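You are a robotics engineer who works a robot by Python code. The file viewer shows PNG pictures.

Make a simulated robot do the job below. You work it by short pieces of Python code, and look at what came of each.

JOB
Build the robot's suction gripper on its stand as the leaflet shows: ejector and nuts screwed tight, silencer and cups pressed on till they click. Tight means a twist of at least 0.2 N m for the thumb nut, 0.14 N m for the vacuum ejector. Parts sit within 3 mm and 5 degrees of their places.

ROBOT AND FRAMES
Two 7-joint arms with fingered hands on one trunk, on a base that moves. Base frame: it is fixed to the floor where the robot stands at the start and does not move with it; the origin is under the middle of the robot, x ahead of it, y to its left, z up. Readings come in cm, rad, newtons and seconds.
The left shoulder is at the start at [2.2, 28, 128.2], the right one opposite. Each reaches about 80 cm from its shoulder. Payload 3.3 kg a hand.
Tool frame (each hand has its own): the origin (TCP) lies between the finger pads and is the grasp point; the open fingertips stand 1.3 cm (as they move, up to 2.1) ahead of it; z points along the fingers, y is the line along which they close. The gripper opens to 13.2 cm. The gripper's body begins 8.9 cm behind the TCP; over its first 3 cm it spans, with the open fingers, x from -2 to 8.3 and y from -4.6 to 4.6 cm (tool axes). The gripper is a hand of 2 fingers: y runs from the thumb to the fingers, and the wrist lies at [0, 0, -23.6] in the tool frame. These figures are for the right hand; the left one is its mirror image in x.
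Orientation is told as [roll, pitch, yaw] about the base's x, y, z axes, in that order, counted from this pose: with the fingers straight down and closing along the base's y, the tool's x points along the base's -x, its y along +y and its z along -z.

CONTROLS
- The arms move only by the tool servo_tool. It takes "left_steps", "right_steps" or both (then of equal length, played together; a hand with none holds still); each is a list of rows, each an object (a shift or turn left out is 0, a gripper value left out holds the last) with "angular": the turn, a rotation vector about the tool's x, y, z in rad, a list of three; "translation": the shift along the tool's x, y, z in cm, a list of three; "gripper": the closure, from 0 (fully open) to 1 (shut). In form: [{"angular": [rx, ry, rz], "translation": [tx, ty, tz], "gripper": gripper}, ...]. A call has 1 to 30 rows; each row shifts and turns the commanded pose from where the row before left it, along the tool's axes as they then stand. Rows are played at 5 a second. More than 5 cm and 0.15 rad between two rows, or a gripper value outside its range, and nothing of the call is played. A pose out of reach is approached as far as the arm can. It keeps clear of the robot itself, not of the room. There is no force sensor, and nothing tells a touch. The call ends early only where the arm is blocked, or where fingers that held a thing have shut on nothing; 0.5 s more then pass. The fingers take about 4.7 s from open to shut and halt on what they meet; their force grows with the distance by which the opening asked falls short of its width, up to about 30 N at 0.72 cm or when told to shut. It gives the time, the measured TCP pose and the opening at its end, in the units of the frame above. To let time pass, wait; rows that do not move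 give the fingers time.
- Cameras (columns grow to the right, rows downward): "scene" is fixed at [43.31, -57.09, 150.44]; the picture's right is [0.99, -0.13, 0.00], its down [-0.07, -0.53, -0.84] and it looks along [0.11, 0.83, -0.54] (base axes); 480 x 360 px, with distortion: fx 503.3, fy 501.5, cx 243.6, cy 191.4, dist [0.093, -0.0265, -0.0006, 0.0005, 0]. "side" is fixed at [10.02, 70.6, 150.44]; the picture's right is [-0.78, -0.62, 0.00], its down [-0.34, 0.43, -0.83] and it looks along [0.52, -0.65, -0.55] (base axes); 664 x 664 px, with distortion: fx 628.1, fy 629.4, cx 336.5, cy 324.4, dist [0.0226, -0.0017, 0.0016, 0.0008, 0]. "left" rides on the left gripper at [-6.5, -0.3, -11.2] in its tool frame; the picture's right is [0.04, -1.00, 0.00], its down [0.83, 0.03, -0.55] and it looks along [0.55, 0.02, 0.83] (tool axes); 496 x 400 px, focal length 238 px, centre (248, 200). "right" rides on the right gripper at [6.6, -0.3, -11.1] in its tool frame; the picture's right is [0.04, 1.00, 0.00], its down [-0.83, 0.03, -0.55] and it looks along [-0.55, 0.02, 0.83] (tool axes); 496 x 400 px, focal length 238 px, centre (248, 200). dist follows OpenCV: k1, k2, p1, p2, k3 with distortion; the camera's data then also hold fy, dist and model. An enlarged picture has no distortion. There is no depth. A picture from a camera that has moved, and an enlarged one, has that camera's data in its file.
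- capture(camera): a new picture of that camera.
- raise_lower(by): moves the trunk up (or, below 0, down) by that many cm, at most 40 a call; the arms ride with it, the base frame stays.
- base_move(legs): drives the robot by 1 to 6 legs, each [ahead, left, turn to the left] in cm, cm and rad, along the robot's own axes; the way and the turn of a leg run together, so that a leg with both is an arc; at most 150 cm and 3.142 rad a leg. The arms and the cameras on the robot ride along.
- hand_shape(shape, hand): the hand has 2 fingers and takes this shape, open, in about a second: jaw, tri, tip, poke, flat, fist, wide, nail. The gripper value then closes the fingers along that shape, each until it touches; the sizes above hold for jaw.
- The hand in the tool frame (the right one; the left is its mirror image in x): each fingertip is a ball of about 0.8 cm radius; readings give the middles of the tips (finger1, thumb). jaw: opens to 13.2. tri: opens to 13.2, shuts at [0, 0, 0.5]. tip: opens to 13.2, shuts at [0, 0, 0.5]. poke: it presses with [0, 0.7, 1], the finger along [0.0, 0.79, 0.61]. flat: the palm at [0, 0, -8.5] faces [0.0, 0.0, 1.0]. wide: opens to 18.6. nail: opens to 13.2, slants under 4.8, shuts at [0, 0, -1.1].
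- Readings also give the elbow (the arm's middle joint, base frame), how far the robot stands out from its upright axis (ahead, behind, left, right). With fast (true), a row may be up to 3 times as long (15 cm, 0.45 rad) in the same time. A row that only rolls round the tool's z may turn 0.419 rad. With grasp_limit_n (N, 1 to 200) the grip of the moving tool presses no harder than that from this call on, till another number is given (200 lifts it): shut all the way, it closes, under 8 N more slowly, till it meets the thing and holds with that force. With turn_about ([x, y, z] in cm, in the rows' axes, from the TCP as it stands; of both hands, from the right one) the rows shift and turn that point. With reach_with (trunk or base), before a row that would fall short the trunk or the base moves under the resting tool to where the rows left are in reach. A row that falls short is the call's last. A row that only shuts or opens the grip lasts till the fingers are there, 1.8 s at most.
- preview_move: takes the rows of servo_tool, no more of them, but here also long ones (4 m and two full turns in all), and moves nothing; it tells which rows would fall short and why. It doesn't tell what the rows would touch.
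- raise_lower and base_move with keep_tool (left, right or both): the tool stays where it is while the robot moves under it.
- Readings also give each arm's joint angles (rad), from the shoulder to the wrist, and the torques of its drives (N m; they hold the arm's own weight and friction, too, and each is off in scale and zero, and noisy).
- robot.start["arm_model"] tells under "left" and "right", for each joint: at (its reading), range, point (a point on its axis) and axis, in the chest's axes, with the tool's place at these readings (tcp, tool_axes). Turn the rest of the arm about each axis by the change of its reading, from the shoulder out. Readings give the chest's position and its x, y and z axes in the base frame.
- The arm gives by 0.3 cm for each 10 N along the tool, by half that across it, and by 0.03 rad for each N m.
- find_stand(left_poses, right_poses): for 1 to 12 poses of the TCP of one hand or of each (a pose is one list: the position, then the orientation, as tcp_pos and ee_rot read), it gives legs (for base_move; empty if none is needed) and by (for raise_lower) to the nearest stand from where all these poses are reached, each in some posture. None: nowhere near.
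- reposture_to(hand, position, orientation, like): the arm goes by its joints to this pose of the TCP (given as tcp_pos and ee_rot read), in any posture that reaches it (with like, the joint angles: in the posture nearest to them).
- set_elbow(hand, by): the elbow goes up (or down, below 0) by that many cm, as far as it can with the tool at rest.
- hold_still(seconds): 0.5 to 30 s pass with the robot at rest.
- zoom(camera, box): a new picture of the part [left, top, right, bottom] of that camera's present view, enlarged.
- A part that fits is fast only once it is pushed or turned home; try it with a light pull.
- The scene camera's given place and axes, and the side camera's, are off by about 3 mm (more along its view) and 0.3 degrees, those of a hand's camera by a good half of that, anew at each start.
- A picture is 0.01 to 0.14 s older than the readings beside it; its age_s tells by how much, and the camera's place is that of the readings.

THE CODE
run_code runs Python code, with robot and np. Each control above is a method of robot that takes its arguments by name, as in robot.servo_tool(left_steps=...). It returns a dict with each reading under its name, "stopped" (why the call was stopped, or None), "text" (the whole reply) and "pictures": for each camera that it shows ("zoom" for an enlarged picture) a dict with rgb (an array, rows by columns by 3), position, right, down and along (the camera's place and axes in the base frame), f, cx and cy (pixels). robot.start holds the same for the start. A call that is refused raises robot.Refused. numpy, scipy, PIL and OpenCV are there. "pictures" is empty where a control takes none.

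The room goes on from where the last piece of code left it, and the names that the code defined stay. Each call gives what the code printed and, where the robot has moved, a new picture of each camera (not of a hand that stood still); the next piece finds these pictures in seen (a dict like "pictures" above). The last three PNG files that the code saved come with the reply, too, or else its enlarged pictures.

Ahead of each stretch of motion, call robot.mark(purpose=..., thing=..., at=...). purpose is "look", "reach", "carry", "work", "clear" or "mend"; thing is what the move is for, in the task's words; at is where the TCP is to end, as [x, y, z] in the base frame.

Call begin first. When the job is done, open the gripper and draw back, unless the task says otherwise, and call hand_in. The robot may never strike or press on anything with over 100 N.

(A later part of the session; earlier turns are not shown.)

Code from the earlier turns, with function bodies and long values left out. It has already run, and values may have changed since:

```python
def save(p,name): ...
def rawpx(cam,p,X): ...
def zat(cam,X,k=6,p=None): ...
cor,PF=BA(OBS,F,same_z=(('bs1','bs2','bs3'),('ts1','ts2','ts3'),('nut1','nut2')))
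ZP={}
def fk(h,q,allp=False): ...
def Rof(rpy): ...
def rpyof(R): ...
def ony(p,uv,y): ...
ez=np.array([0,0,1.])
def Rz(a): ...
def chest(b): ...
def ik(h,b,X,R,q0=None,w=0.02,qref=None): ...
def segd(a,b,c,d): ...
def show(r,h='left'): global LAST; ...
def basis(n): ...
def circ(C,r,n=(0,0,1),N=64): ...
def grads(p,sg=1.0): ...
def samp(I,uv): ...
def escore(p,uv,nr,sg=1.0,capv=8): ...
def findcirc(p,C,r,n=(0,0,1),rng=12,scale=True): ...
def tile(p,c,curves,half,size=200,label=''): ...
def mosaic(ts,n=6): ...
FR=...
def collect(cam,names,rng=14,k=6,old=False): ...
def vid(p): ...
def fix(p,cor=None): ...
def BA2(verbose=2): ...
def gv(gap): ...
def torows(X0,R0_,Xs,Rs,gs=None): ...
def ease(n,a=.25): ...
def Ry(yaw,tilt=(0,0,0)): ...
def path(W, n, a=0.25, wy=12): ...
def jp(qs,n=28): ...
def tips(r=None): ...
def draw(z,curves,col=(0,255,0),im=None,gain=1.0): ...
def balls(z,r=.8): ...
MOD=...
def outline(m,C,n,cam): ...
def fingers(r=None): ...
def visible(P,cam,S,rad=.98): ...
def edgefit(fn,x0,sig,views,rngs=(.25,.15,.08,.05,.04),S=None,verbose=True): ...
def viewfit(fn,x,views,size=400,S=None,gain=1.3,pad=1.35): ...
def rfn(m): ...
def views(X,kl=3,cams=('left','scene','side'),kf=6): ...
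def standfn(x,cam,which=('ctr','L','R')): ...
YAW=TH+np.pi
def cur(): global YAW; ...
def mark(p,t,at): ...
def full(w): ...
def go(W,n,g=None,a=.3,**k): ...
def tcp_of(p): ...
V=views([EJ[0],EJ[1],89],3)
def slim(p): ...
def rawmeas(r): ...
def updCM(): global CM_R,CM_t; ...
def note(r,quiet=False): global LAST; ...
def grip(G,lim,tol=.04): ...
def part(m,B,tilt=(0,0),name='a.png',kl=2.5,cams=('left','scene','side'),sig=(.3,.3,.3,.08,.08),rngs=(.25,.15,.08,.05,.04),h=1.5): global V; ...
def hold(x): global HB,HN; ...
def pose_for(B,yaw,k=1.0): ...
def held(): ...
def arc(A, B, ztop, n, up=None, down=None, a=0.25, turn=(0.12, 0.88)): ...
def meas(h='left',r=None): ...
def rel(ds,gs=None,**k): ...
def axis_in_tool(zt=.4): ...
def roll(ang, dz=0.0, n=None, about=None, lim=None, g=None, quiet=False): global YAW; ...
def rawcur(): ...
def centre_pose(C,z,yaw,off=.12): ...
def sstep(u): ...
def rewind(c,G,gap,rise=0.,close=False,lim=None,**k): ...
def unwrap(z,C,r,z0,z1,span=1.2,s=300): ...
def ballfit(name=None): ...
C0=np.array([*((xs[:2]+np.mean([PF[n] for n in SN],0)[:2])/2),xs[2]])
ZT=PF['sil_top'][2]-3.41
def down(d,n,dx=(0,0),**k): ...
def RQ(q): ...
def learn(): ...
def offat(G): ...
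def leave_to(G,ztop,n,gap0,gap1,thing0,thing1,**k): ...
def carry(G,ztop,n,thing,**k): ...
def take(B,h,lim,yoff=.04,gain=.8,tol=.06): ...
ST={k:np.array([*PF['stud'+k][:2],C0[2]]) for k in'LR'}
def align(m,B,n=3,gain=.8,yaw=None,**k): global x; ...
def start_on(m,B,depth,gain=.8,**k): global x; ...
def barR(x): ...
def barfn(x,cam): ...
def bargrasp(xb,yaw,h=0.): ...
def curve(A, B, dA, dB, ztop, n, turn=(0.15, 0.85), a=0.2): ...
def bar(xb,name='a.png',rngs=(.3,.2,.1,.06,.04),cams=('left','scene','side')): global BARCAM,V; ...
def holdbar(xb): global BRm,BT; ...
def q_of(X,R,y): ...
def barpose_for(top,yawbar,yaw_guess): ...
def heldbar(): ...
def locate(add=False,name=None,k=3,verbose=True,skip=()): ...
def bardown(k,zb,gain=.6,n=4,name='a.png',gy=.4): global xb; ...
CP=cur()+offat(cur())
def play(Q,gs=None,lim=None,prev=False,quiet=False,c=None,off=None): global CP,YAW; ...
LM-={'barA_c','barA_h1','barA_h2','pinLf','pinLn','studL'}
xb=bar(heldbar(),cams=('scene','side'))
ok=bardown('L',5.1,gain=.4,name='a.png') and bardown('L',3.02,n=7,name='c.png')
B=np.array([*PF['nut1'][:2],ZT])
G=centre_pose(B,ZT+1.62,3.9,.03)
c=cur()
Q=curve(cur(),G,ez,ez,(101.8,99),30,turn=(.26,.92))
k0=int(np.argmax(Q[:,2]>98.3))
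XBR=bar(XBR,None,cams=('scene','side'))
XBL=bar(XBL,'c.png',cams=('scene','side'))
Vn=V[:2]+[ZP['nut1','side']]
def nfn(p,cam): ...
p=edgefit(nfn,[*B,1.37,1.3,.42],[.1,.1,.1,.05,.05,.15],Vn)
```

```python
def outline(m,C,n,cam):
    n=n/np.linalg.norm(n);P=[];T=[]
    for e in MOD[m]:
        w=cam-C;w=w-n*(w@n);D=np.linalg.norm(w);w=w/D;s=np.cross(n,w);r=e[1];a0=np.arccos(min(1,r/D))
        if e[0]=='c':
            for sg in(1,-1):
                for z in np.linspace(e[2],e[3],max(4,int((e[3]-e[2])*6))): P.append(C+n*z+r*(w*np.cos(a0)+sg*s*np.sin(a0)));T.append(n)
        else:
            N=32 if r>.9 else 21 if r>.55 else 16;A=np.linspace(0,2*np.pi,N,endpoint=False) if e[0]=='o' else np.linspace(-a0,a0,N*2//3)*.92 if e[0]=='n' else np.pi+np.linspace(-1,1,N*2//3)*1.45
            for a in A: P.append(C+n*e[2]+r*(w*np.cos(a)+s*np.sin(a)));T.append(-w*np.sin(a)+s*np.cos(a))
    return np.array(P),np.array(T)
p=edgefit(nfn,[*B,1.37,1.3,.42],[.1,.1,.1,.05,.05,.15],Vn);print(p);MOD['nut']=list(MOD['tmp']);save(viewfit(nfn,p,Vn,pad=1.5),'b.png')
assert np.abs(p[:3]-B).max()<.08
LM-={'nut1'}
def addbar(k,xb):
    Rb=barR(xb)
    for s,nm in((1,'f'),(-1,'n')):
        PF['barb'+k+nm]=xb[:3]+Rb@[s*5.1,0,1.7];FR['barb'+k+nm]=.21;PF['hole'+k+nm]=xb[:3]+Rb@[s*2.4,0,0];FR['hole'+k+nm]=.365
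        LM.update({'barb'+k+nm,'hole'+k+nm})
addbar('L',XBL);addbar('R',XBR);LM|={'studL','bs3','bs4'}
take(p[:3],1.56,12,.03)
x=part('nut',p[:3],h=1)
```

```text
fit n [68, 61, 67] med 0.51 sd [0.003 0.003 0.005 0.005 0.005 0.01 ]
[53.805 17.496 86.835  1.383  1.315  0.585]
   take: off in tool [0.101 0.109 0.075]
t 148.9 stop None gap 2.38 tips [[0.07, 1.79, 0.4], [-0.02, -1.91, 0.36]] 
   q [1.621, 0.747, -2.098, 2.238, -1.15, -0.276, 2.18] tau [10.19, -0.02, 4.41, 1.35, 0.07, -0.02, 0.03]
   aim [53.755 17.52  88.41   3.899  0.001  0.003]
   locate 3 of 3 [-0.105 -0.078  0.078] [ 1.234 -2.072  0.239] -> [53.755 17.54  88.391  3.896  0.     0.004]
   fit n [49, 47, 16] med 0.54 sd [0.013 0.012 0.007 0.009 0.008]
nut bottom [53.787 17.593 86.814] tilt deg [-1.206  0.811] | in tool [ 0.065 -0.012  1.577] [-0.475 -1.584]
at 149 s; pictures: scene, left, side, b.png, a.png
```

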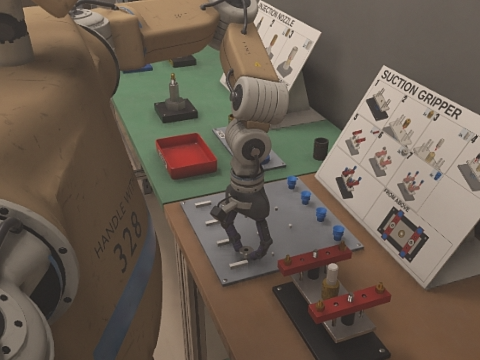

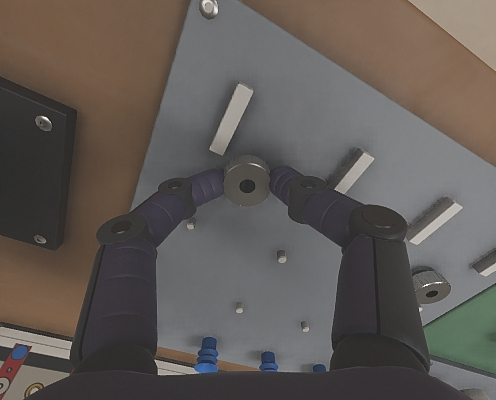

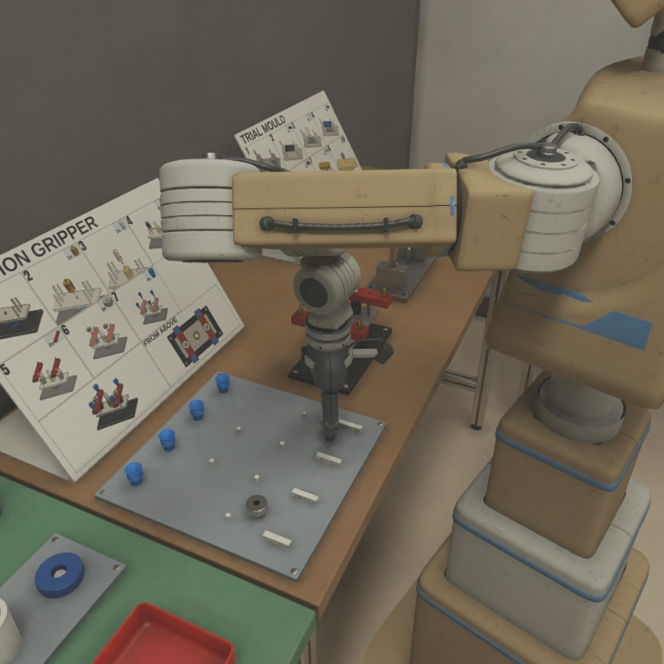

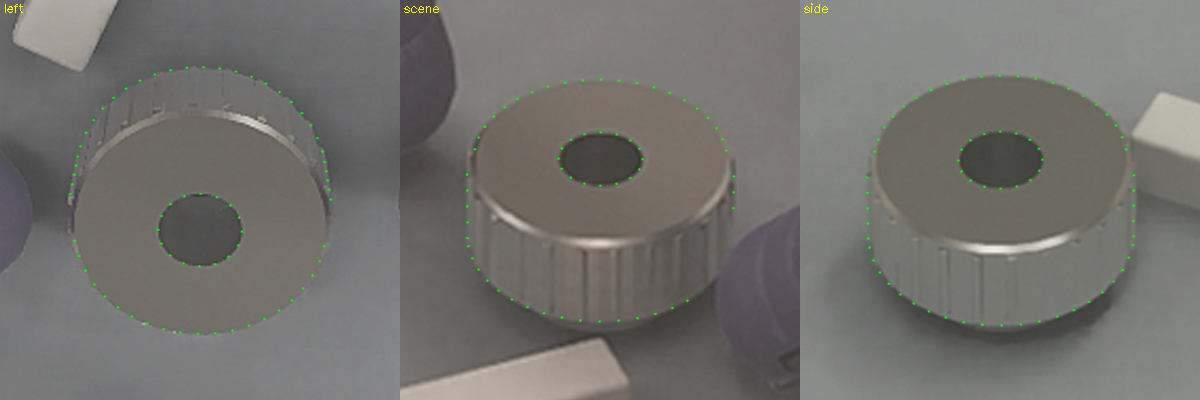

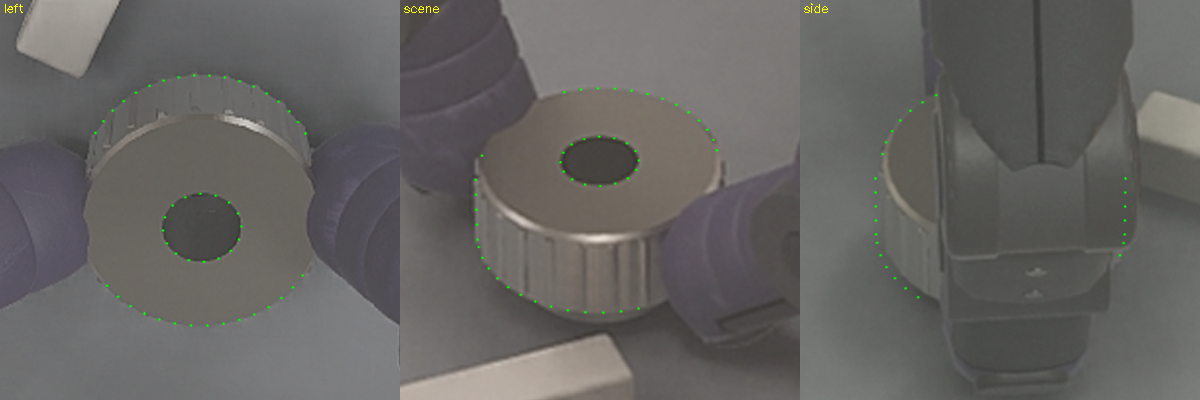

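```python
hold(x);ZB=C0[2]+4.39
G=pose_for(ST['R']+[0,0,5.7+.5],4.45,.5)
carry(G,100.6,20,'thumb nut');locate(name='b.png')
x=part('nut',*held(),h=1);print(x[:3]-ST['R'])
```

```text
t 153.3 stop None gap 2.37 tips [[0.07, 1.79, 0.4], [-0.02, -1.91, 0.36]] 
   q [1.873, -0.07, -1.962, 1.408, -1.208, 0.372, 2.793] tau [13.66, 1.39, 4.83, -1.29, 0.13, -0.1, 0.06]
   aim [66.236 -5.271 99.421  4.45  -0.     0.014]
   locate 12 of 12 [ 0.084 -0.046 -0.048] [-0.699 -0.453  1.206] -> [66.152 -5.157 99.432  4.447 -0.002  0.021]
   off [ 0.02   0.092  0.018  0.006  0.    -0.004]
   locate 12 of 12 [ 0.084 -0.047 -0.048] [-0.702 -0.431  1.199] -> [66.152 -5.158 99.432  4.447 -0.002  0.021]
   fit n [50, 46, 42] med 0.47 sd [0.009 0.007 0.004 0.006 0.005]
nut bottom [66.087 -5.162 97.942] tilt deg [1.237 0.38 ] | in tool [-0.01  -0.032  1.491] [ 0.258 -0.052]
[-0.131  0.044  6.298]
at 153 s; pictures: scene, left, side, b.png, a.png
```

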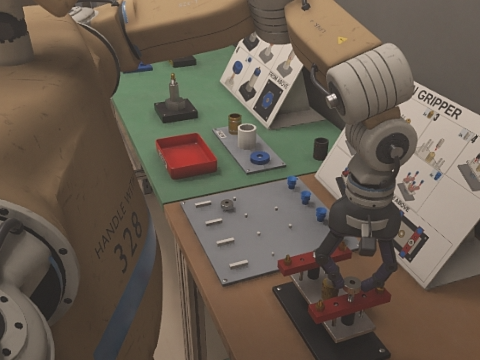

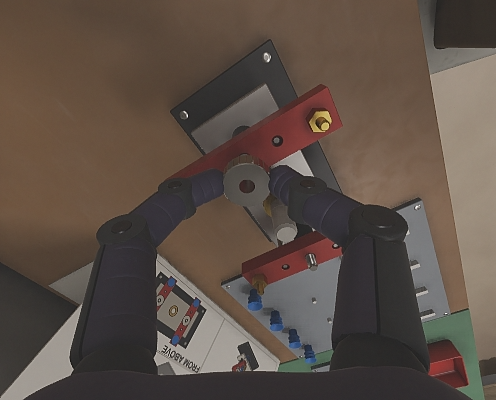

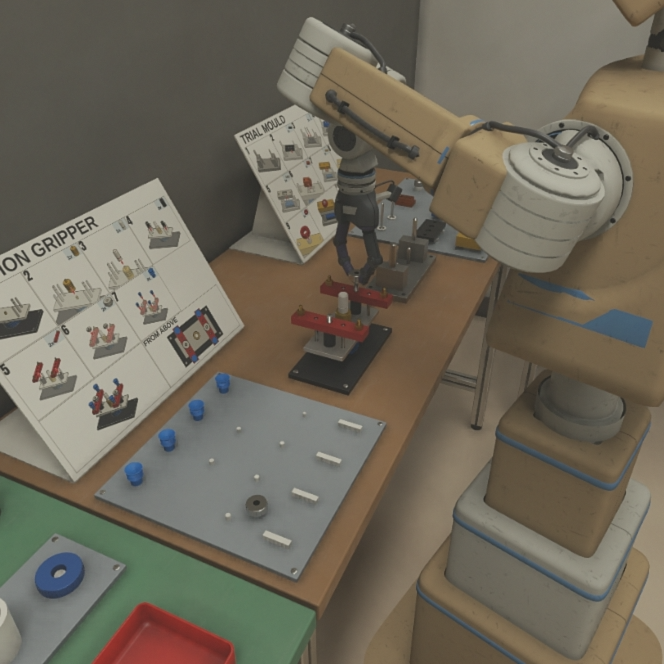

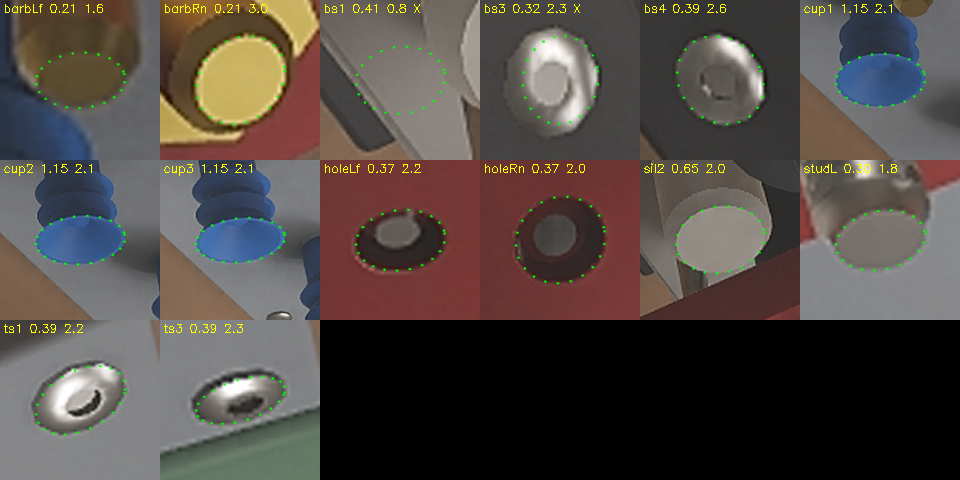

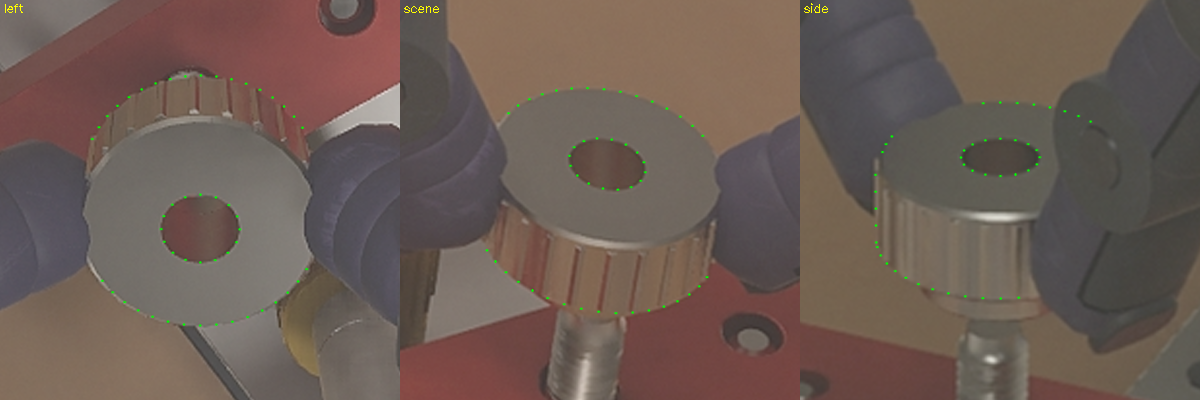

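```python
align('nut',ST['R']+[0,0,5.7+.14],h=1,name='b.png')
if np.linalg.norm((x[:3]-ST['R'])[:2])<.15:
    lag=start_on('nut',ST['R'],.6,.7,h=1)
```

```text
locate 13 of 13 [-0.077 -0.138 -0.028] [ 0.629 -1.749  1.147] -> [66.153 -5.291 98.934  4.448  0.001 -0.001]
   fit n [50, 46, 40] med 0.53 sd [0.012 0.008 0.004 0.008 0.006]
nut bottom [66.128 -5.292 97.449] tilt deg [-0.223  0.353] | in tool [-0.01  -0.025  1.485] [ 0.364 -0.256]
  d [-0.09  -0.086 -0.035]
t 155.6 stop None gap 2.37 tips [[0.07, 1.79, 0.4], [-0.02, -1.91, 0.36]] 
   q [1.85, -0.073, -1.969, 1.417, -1.196, 0.326, 2.806] tau [14.28, 2.3, 5.05, -1.2, 0.18, -0.38, 0.06]
   aim [66.216 -5.231 98.334  4.448  0.001 -0.001]
   locate 13 of 13 [-0.011  0.079  0.033] [-0.601 -0.34   0.489] -> [66.297 -5.21  98.314  4.448  0.002  0.   ]
   fit n [47, 46, 41] med 0.79 sd [0.013 0.009 0.004 0.009 0.006]
nut bottom [66.242 -5.246 96.861] tilt deg [0.667 0.831] | in tool [-0.051 -0.042  1.453] [1.062 0.395]
  d [ 0.024 -0.04   5.217] lag 0.011894695304988545
at 156 s; pictures: scene, left, side, b.png, a.png
```

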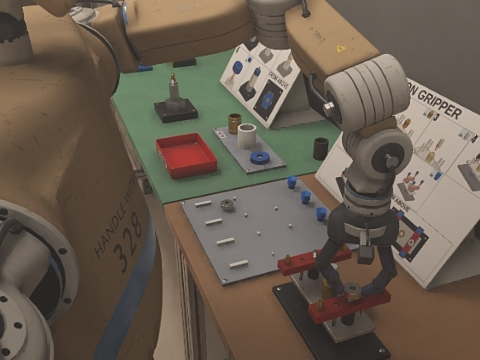

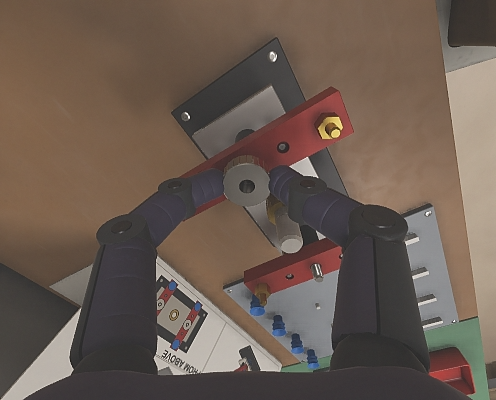

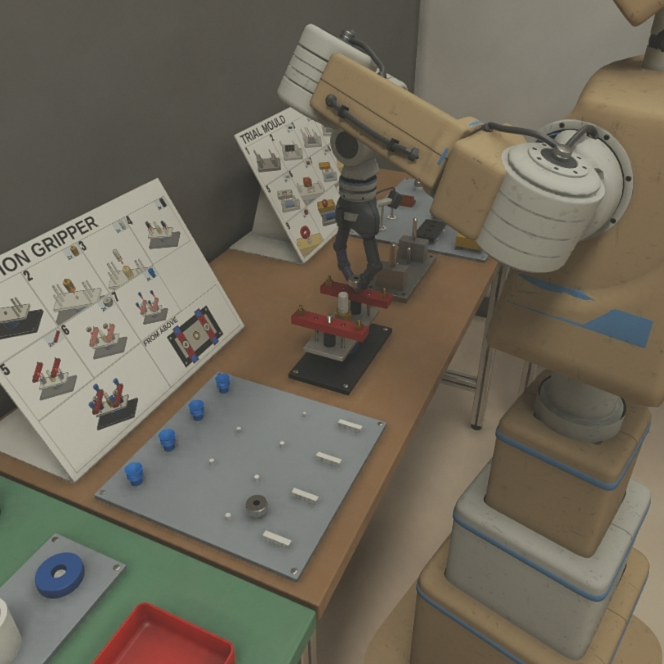

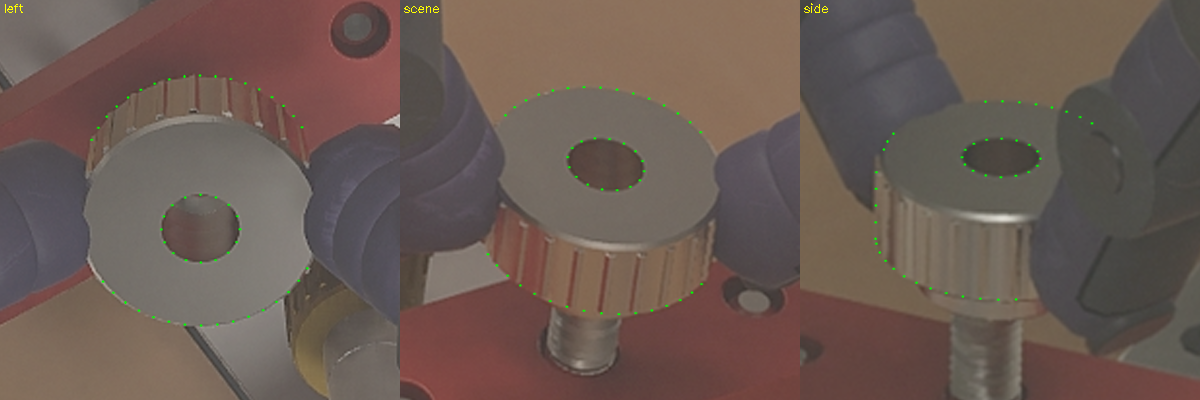

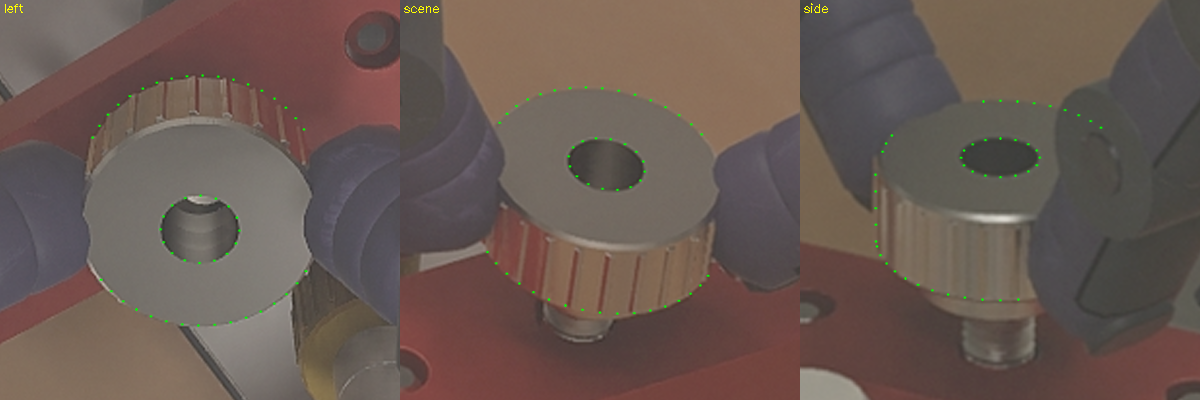

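```python
NB={k:np.array([*ST[k][:2],ZB]) for k in'LR'}
hold(x);z1=x[2]-.55
down(.55,3,(-.03,.02));locate()
x=part('nut',*held(),h=1);print(x[:3]-NB['R'],'lag',x[2]-z1)
```

```text
t 156.3 stop None gap 2.38 tips [[0.07, 1.79, 0.4], [-0.02, -1.91, 0.36]] 
   q [1.841, -0.075, -1.97, 1.421, -1.192, 0.314, 2.812] tau [12.51, 0.6, 4.79, -0.94, 0.49, -0.02, 0.0]
   aim [66.267 -5.19  97.764  4.448  0.002  0.   ]
   locate 13 of 14 [-0.031  0.021  0.015] [0.667 0.69  2.015] -> [66.23  -5.226 97.989  4.449  0.001 -0.002]
   fit n [49, 46, 41] med 0.54 sd [0.012 0.008 0.004 0.008 0.006]
nut bottom [66.208 -5.209 96.537] tilt deg [0.102 0.067] | in tool [ 0.007 -0.028  1.452] [0.186 0.173]
[-0.011 -0.003  0.503] lag 0.2253013079044166
at 156 s; pictures: scene, left, side, a.png
```

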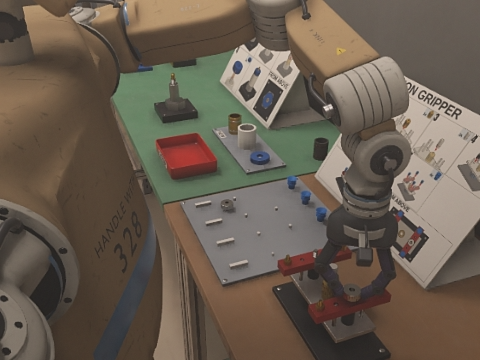

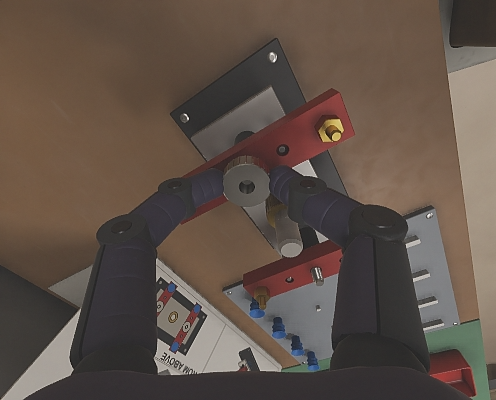

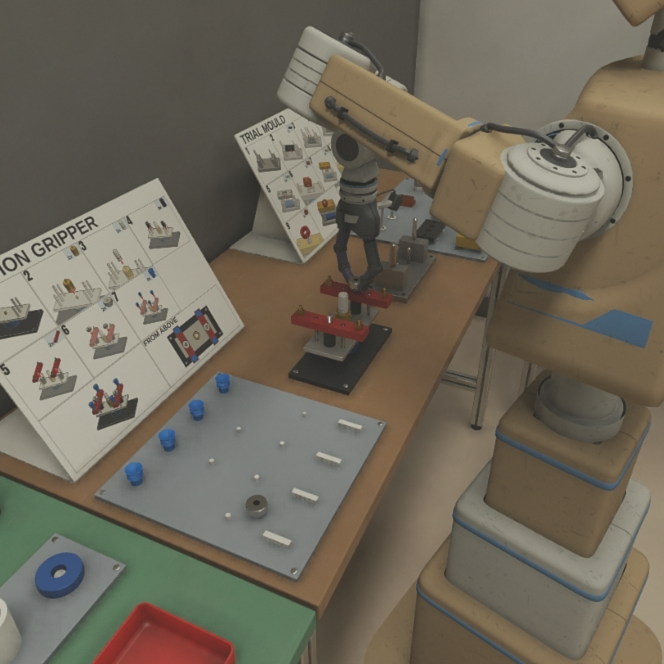

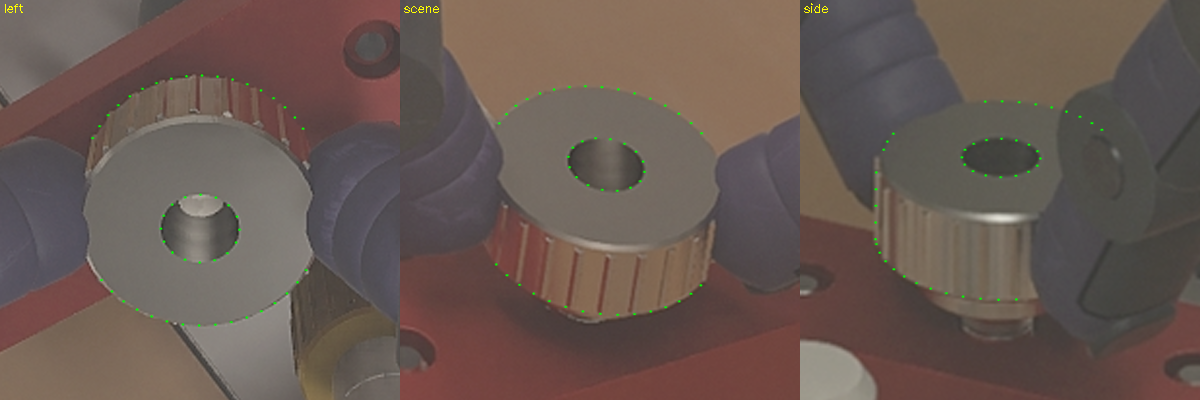

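```python
def roll(ang,dz=0.,n=None,about=None,lim=None,g=None,quiet=False):
    global YAW,CP
    n=n or max(2,int(np.ceil(abs(ang)/.27)));u=np.diff(np.r_[0,ease(n,min(.25,2/n))])
    rows=[dict(angular=[0,0,float(ang*k)],**({'translation':[0,0,float(dz*k)]} if dz else {}),**({} if g is None else {'gripper':g})) for k in u]
    kw={} if about is None else dict(turn_about=[float(v) for v in about])
    if n>5:
        t=robot.preview_move(left_steps=rows)['text']
        if 'every row is in reach' not in t: raise RuntimeError('not played: '+t)
    if lim: kw['grasp_limit_n']=lim
    y0=cur()[3];r=robot.servo_tool(left_steps=rows,**kw);YAW=y0-ang;note(r,quiet)
    R=RQ(CP);p=np.zeros(3) if about is None else np.array(about,float);CP=q_of(CP[:3]+R@(p-Rz(ang)@p+[0,0,dz]),R@Rz(ang),CP[3]-ang)
    print('   turned',round(y0-cur()[3],3),'of',round(ang,3),'tau7',r['left_joint torques'][6])
    if r['stopped'] or 'out of reach' in r['text']: raise RuntimeError(r['text'])
    return r
def nutz(k,z,name='a.png'):
    x=part('nut',[*NB[k][:2],z],h=1,sig=(.02,.02,.3,.003,.003),name=name,rngs=(.15,.08,.05,.04));print('   nut above bar',round(x[2]-ZB,3));return x
hold(x);ab=axis_in_tool();print(ab)
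mark('work','thumb nut',[*ST['R'][:2],ZB+1.5])
roll(5.83,0,n=18,about=ab);locate()
x=nutz('R',x[2]-.115)
```

```text
[ 0.011 -0.025  0.4  ]
t 160.2 stop None gap 2.36 tips [[0.0, 1.8, 0.45], [-0.02, -1.91, 0.36]] 
   q [2.028, -0.166, -2.283, 1.508, -0.806, 0.482, -2.817] tau [13.69, 2.82, 2.4, -1.93, -0.19, -0.31, -0.01]
   turned 5.826 of 5.83 tau7 -0.01
   locate 13 of 13 [-0.069  0.016  0.   ] [ 0.277  2.561 -5.837] -> [66.197 -5.186 97.856 -1.371  0.005 -0.002]
   fit n [49, 49, 47] med 0.45 sd [0.005 0.004 0.003 0.003 0.003]
nut bottom [66.213 -5.202 96.414] tilt deg [-0.05   0.007] | in tool [-0.025  0.008  1.442] [0.261 0.113]
   nut above bar 0.38
at 160 s; pictures: scene, left, side, a.png
```

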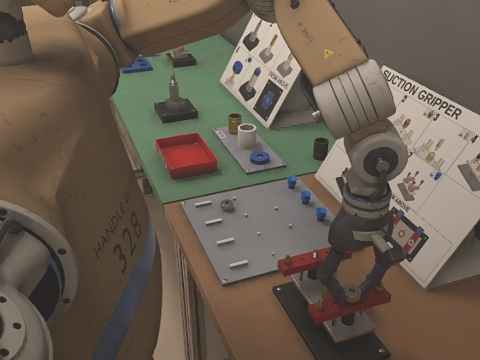

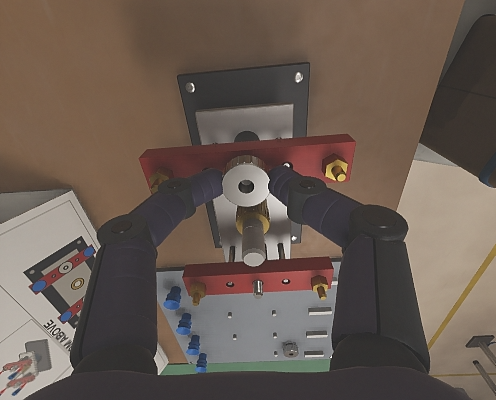

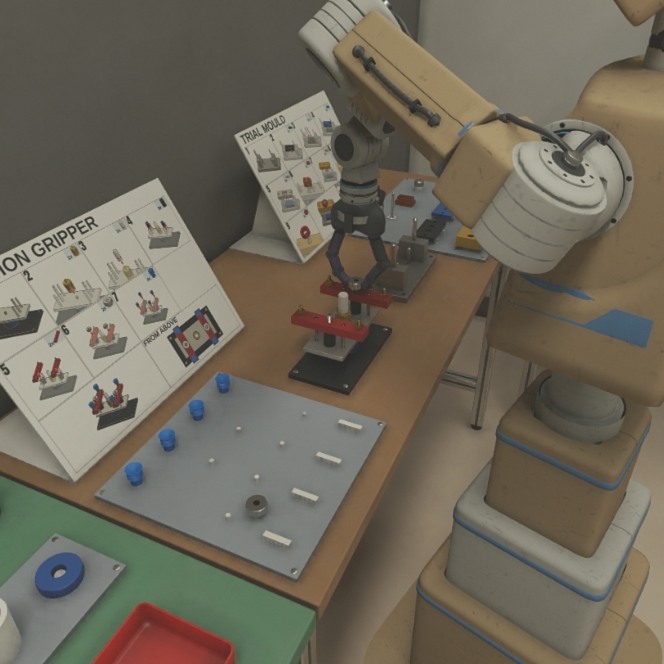

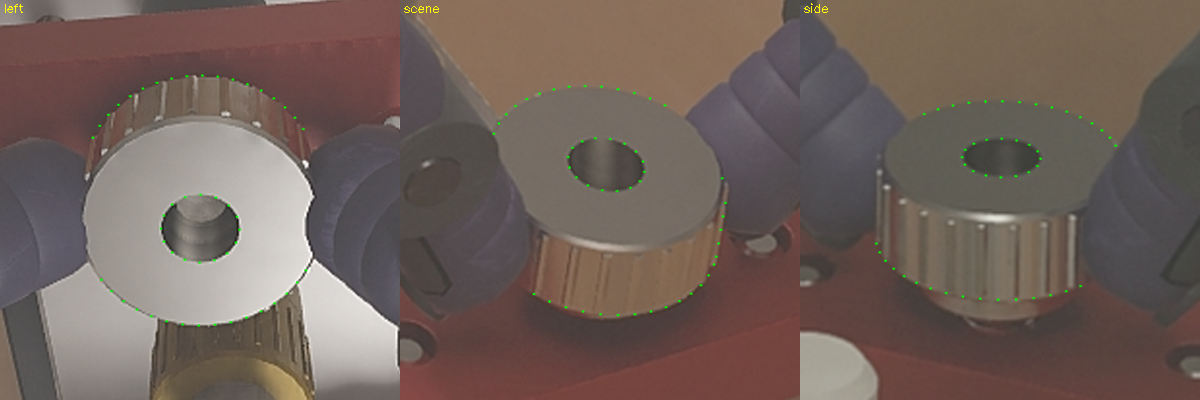

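```python
def wind(k,yaw,h=1.48,name='b.png'):
    global x
    G=centre_pose(NB[k],x[2]+h,yaw,.0)
    c=CP-offat(G)
    rewind(c,G,3.65,1.3,quiet=True);locate();learn();x=nutz(k,x[2],name)
def stroke(k,ang,lim=14,n=18,name='a.png'):
    global x,ab
    hold(x);ab=axis_in_tool();print('   axis',ab,'h',HB[2])
    if np.abs(ab[:2]).max()>.11 or abs(HB[2]-1.48)>.14:
        c=cur();G=centre_pose(NB[k],x[2]+1.48,c[3],0);T=c.copy();T[:3]+=.7*(G-c)[:3];play([T,T],[None,1],lim,quiet=True);ab[:2]*=.2
    else: play([cur()],[1],lim,quiet=True)
    assert 2.0<LAST['left_finger_gap']<2.8,LAST['left_finger_gap']
    roll(ang,ang*.0199,n=n,about=ab);locate();x=nutz(k,x[2]-ang*.0199,name)
wind('R',4.47);stroke('R',5.85)
```

```text
locate 13 of 14 [-0.006  0.032 -0.017] [ 1.862 -0.973  0.528] -> [66.143 -5.289 97.858  4.471  0.002  0.002]
   off [ 0.043  0.247  0.061  0.003 -0.003 -0.002]
   fit n [67, 65, 53] med 0.45 sd [0.004 0.004 0.003 0.003 0.002]
nut bottom [66.213 -5.204 96.413] tilt deg [-0.011  0.001] | in tool [0.097 0.051 1.445] [ 0.07  -0.127]
   nut above bar 0.379
   axis [0.098 0.048 0.4  ] h 1.4447195432532771
t 170.8 stop None gap 2.12 tips [[0.05, 1.81, 0.53], [0.01, -1.79, 0.51]] 
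   q [2.054, -0.183, -2.332, 1.52, -0.731, 0.501, -2.78] tau [13.21, 2.91, 2.83, -1.79, -0.17, 0.16, 0.02]
   turned 5.847 of 5.85 tau7 0.02
   locate 12 of 12 [0.026 0.184 0.047] [ 3.436  3.828 -4.812] -> [66.165 -5.28  97.663 -1.373 -0.005  0.002]
   fit n [49, 48, 48] med 0.44 sd [0.006 0.005 0.003 0.004 0.003]
nut bottom [66.209 -5.209 96.297] tilt deg [-0.099  0.077] | in tool [0.067 0.061 1.366] [-0.143 -0.249]
   nut above bar 0.263
at 171 s; pictures: scene, side, b.png, a.png
```

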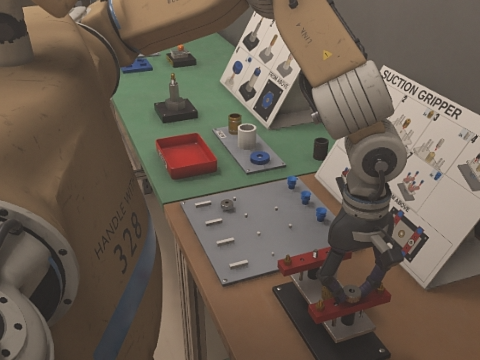

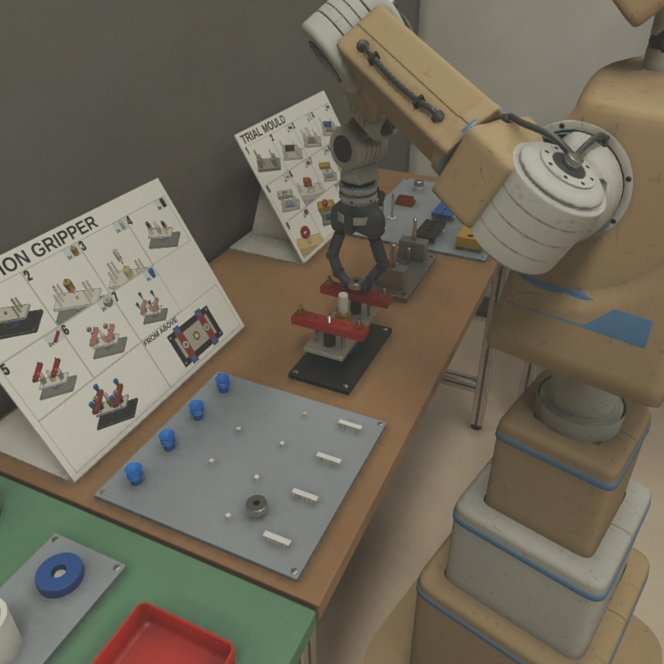

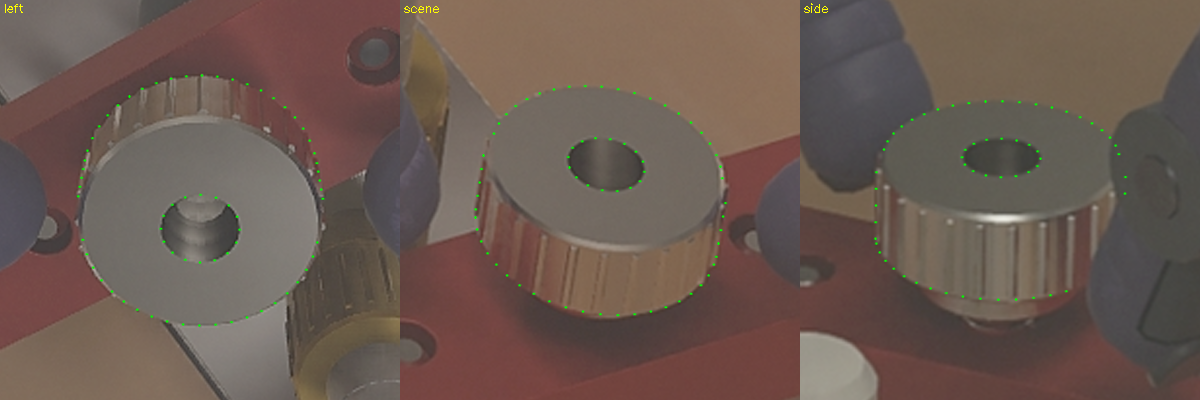

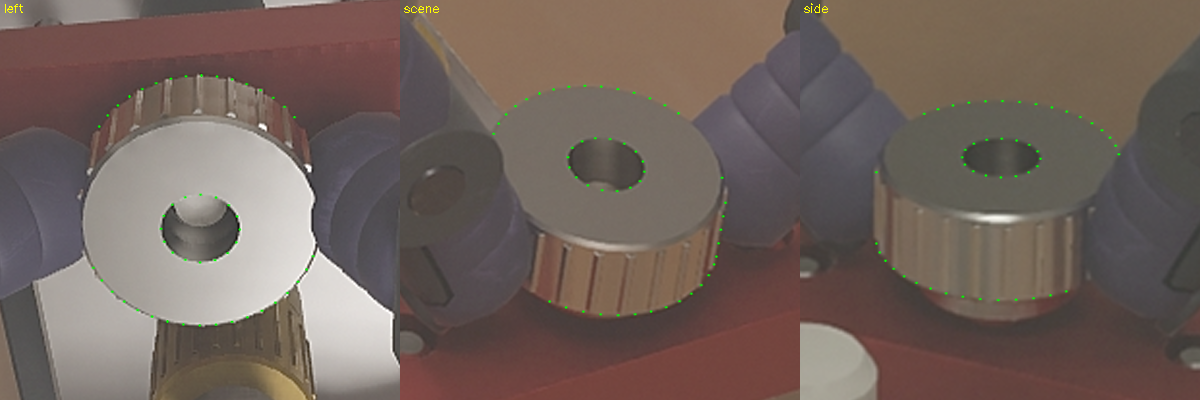

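```python
def stroke(k,ang,lim=14,n=18,name='a.png',h=1.55):
    global x,ab
    hold(x);ab=axis_in_tool();print('   axis',ab,'h',HB[2])
    if np.abs(ab[:2]).max()>.11 or abs(HB[2]-h)>.12:
        c=cur();G=centre_pose(NB[k],x[2]+h,c[3],0);T=c.copy();T[:3]+=.7*(G-c)[:3];play([T,T],[None,1],lim,quiet=True);ab[:2]*=.2
    else: play([cur()],[1],lim,quiet=True)
    assert 1.9<LAST['left_finger_gap']<2.8,LAST['left_finger_gap']
    roll(ang,ang*.0199,n=n,about=ab);locate();x=nutz(k,x[2]-ang*.0199,name)
wind('R',4.47,1.55,None);stroke('R',5.87,name=None)
assert abs(x[2]-ZB-.147)<.03
wind('R',4.47,1.58);stroke('R',5.87,h=1.58)
```

```text
locate 13 of 14 [0.048 0.029 0.04 ] [-0.431 -2.637  6.731] -> [66.152 -5.182 97.803  4.469  0.     0.   ]
   off [ 0.056  0.165  0.08   0.004 -0.002 -0.001]
   fit n [67, 65, 53] med 0.49 sd [0.004 0.005 0.003 0.003 0.003]
nut bottom [66.214 -5.205 96.299] tilt deg [-0.019  0.092] | in tool [-0.007  0.067  1.504] [ 0.102 -0.071]
   nut above bar 0.265
   axis [-0.005  0.065  0.4  ] h 1.5038144158798468
t 181.3 stop None gap 2.18 tips [[0.08, 1.99, 0.57], [-0.07, -1.81, 0.44]] 
   q [2.053, -0.18, -2.335, 1.522, -0.723, 0.501, -2.805] tau [14.96, 3.21, 3.44, -3.37, 0.28, -0.53, -0.01]
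   turned 5.876 of 5.87 tau7 -0.01
   locate 8 of 9 [ 0.123 -0.081  0.014] [ -2.907   5.233 -12.792] -> [66.14  -5.222 97.573 -1.389 -0.003 -0.   ]
   fit n [51, 53, 53] med 0.68 sd [0.006 0.004 0.003 0.004 0.003]
nut bottom [66.199 -5.201 96.183] tilt deg [-0.103  0.013] | in tool [0.014 0.062 1.391] [-0.135 -0.106]
   nut above bar 0.149
   locate 13 of 13 [ 0.054 -0.061  0.125] [-0.01  -0.117  1.004] -> [66.194 -5.198 97.669  4.47  -0.001  0.004]
   off [ 0.031  0.174  0.14   0.003 -0.001 -0.004]
   fit n [65, 67, 55] med 0.51 sd [0.005 0.004 0.003 0.003 0.002]
nut bottom [66.212 -5.206 96.181] tilt deg [-0.039  0.013] | in tool [-0.001  0.024  1.488] [-0.084 -0.244]
   nut above bar 0.147
   axis [-0.003  0.019  0.4  ] h 1.4882588070376404
t 191.9 stop None gap 2.13 tips [[0.01, 1.9, 0.49], [-0.02, -1.8, 0.39]] 
   q [2.049, -0.176, -2.328, 1.527, -0.73, 0.492, -2.805] tau [13.29, 2.75, 4.15, -1.56, 0.17, 0.15, 0.04]
   turned 5.869 of 5.87 tau7 0.04
   locate 13 of 14 [0.1   0.008 0.017] [ 0.184 -1.457  1.315] -> [66.159 -5.208 97.505 -1.404 -0.005  0.001]
   fit n [48, 49, 48] med 0.54 sd [0.008 0.005 0.003 0.005 0.003]
nut bottom [66.217 -5.206 96.066] tilt deg [-0.157  0.081] | in tool [-0.001  0.061  1.439] [-0.18  -0.256]
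   nut above bar 0.032
at 192 s; pictures: scene, side, b.png, a.png
```

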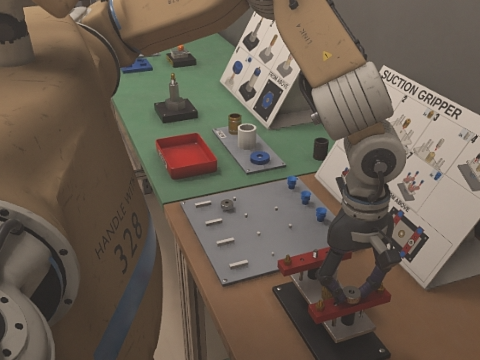

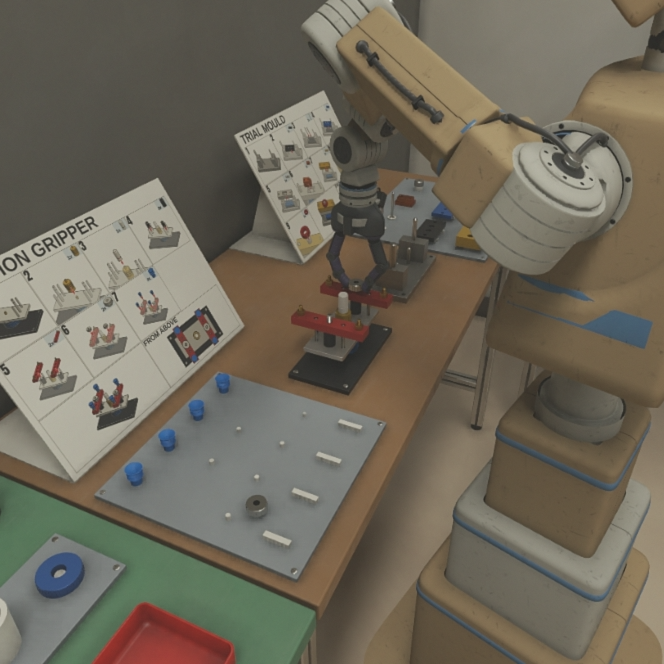

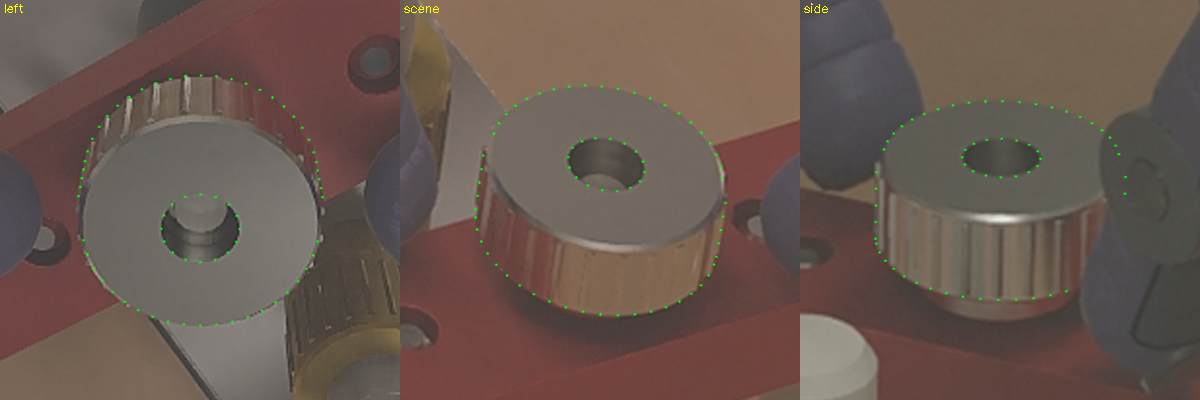

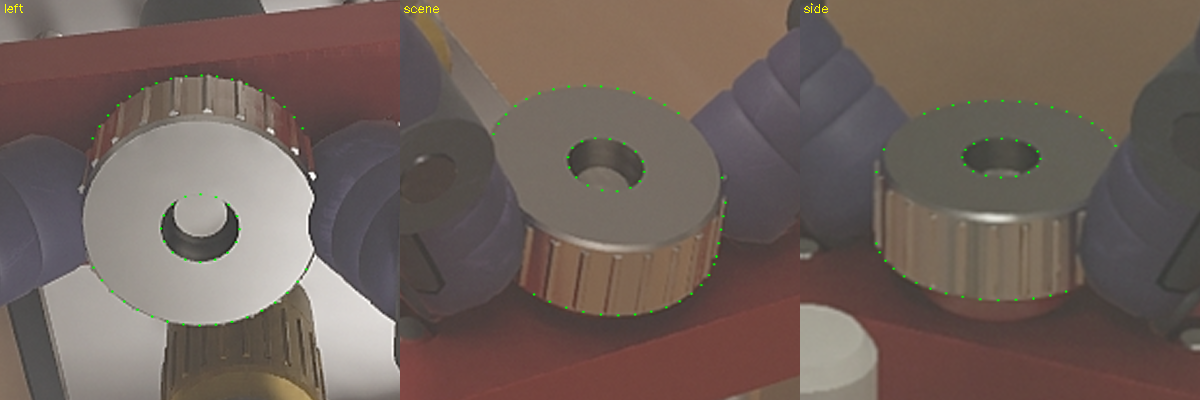

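```python
wind('R',4.25,1.62,None);stroke('R',1.6,22,n=7,h=1.55)
def knurl(k): return unwrap(zat('side',NB[k]+ez),NB[k],1.38,.6,1.5)
U=[knurl('R')]
for i in range(3):
    if LAST['left_joint torques'][6]<-.28: break
    roll(.12,0,n=2,about=ab,quiet=True);U.append(knurl('R'))
save(np.clip(np.vstack(U)*1.5,0,255).astype(np.uint8),'b.png');print(LAST['left_joint torques'],LAST['left_finger_gap'])
locate();x=nutz('R',x[2],'c.png')
```

```text
locate 14 of 14 [ 0.169 -0.003 -0.014] [-2.017 -4.221  5.029] -> [66.224 -5.267 97.643  4.244  0.     0.003]
   off [ 0.007  0.242  0.112  0.01  -0.002 -0.004]
   fit n [66, 65, 48] med 0.56 sd [0.007 0.005 0.004 0.006 0.003]
nut bottom [66.228 -5.201 96.065] tilt deg [-0.465  0.012] | in tool [ 0.062 -0.022  1.578] [-0.248 -0.574]
   nut above bar 0.031
   axis [ 0.057 -0.034  0.4  ] h 1.5778608535025633
t 199.9 stop None gap 2.16 tips [[-0.04, 1.73, 0.45], [-0.01, -1.77, 0.33]] 
   q [1.967, -0.127, -2.192, 1.492, -0.922, 0.429, 1.152] tau [12.82, 1.69, 4.18, -0.7, 0.16, 0.38, 0.01]
   turned 1.595 of 1.6 tau7 0.01
   locate 2 of 6 [-0.031 -0.051  0.035] [-0.248  4.174 -6.229] -> [66.098 -5.148 97.462  2.659 -0.001  0.   ]
   fit n [44, 18, 42] med 0.8 sd [0.008 0.007 0.006 0.005 0.003]
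nut bottom [66.181 -5.2   96.05 ] tilt deg [-0.126  0.061] | in tool [0.098 0.006 1.413] [-0.133  0.066]
   nut above bar 0.015
   turned 0.122 of 0.12 tau7 -0.03
   turned 0.124 of 0.12 tau7 -0.02
   turned 0.119 of 0.12 tau7 -0.03
[14.07, 2.26, 4.43, -2.31, 0.44, -0.2, -0.03] 2.16
   locate 1 of 3 [-0.046  0.082  0.098] [-0.799  0.68  -1.309] -> [66.193 -5.236 97.49   2.296  0.002  0.002]
   fit n [24, 37, 46] med 0.56 sd [0.007 0.007 0.004 0.004 0.004]
nut bottom [66.22  -5.213 96.031] tilt deg [-0.117  0.102] | in tool [ 0.006 -0.036  1.459] [-0.335  0.026]
   nut above bar -0.003
at 202 s; pictures: scene, left, side, a.png, b.png, c.png
```

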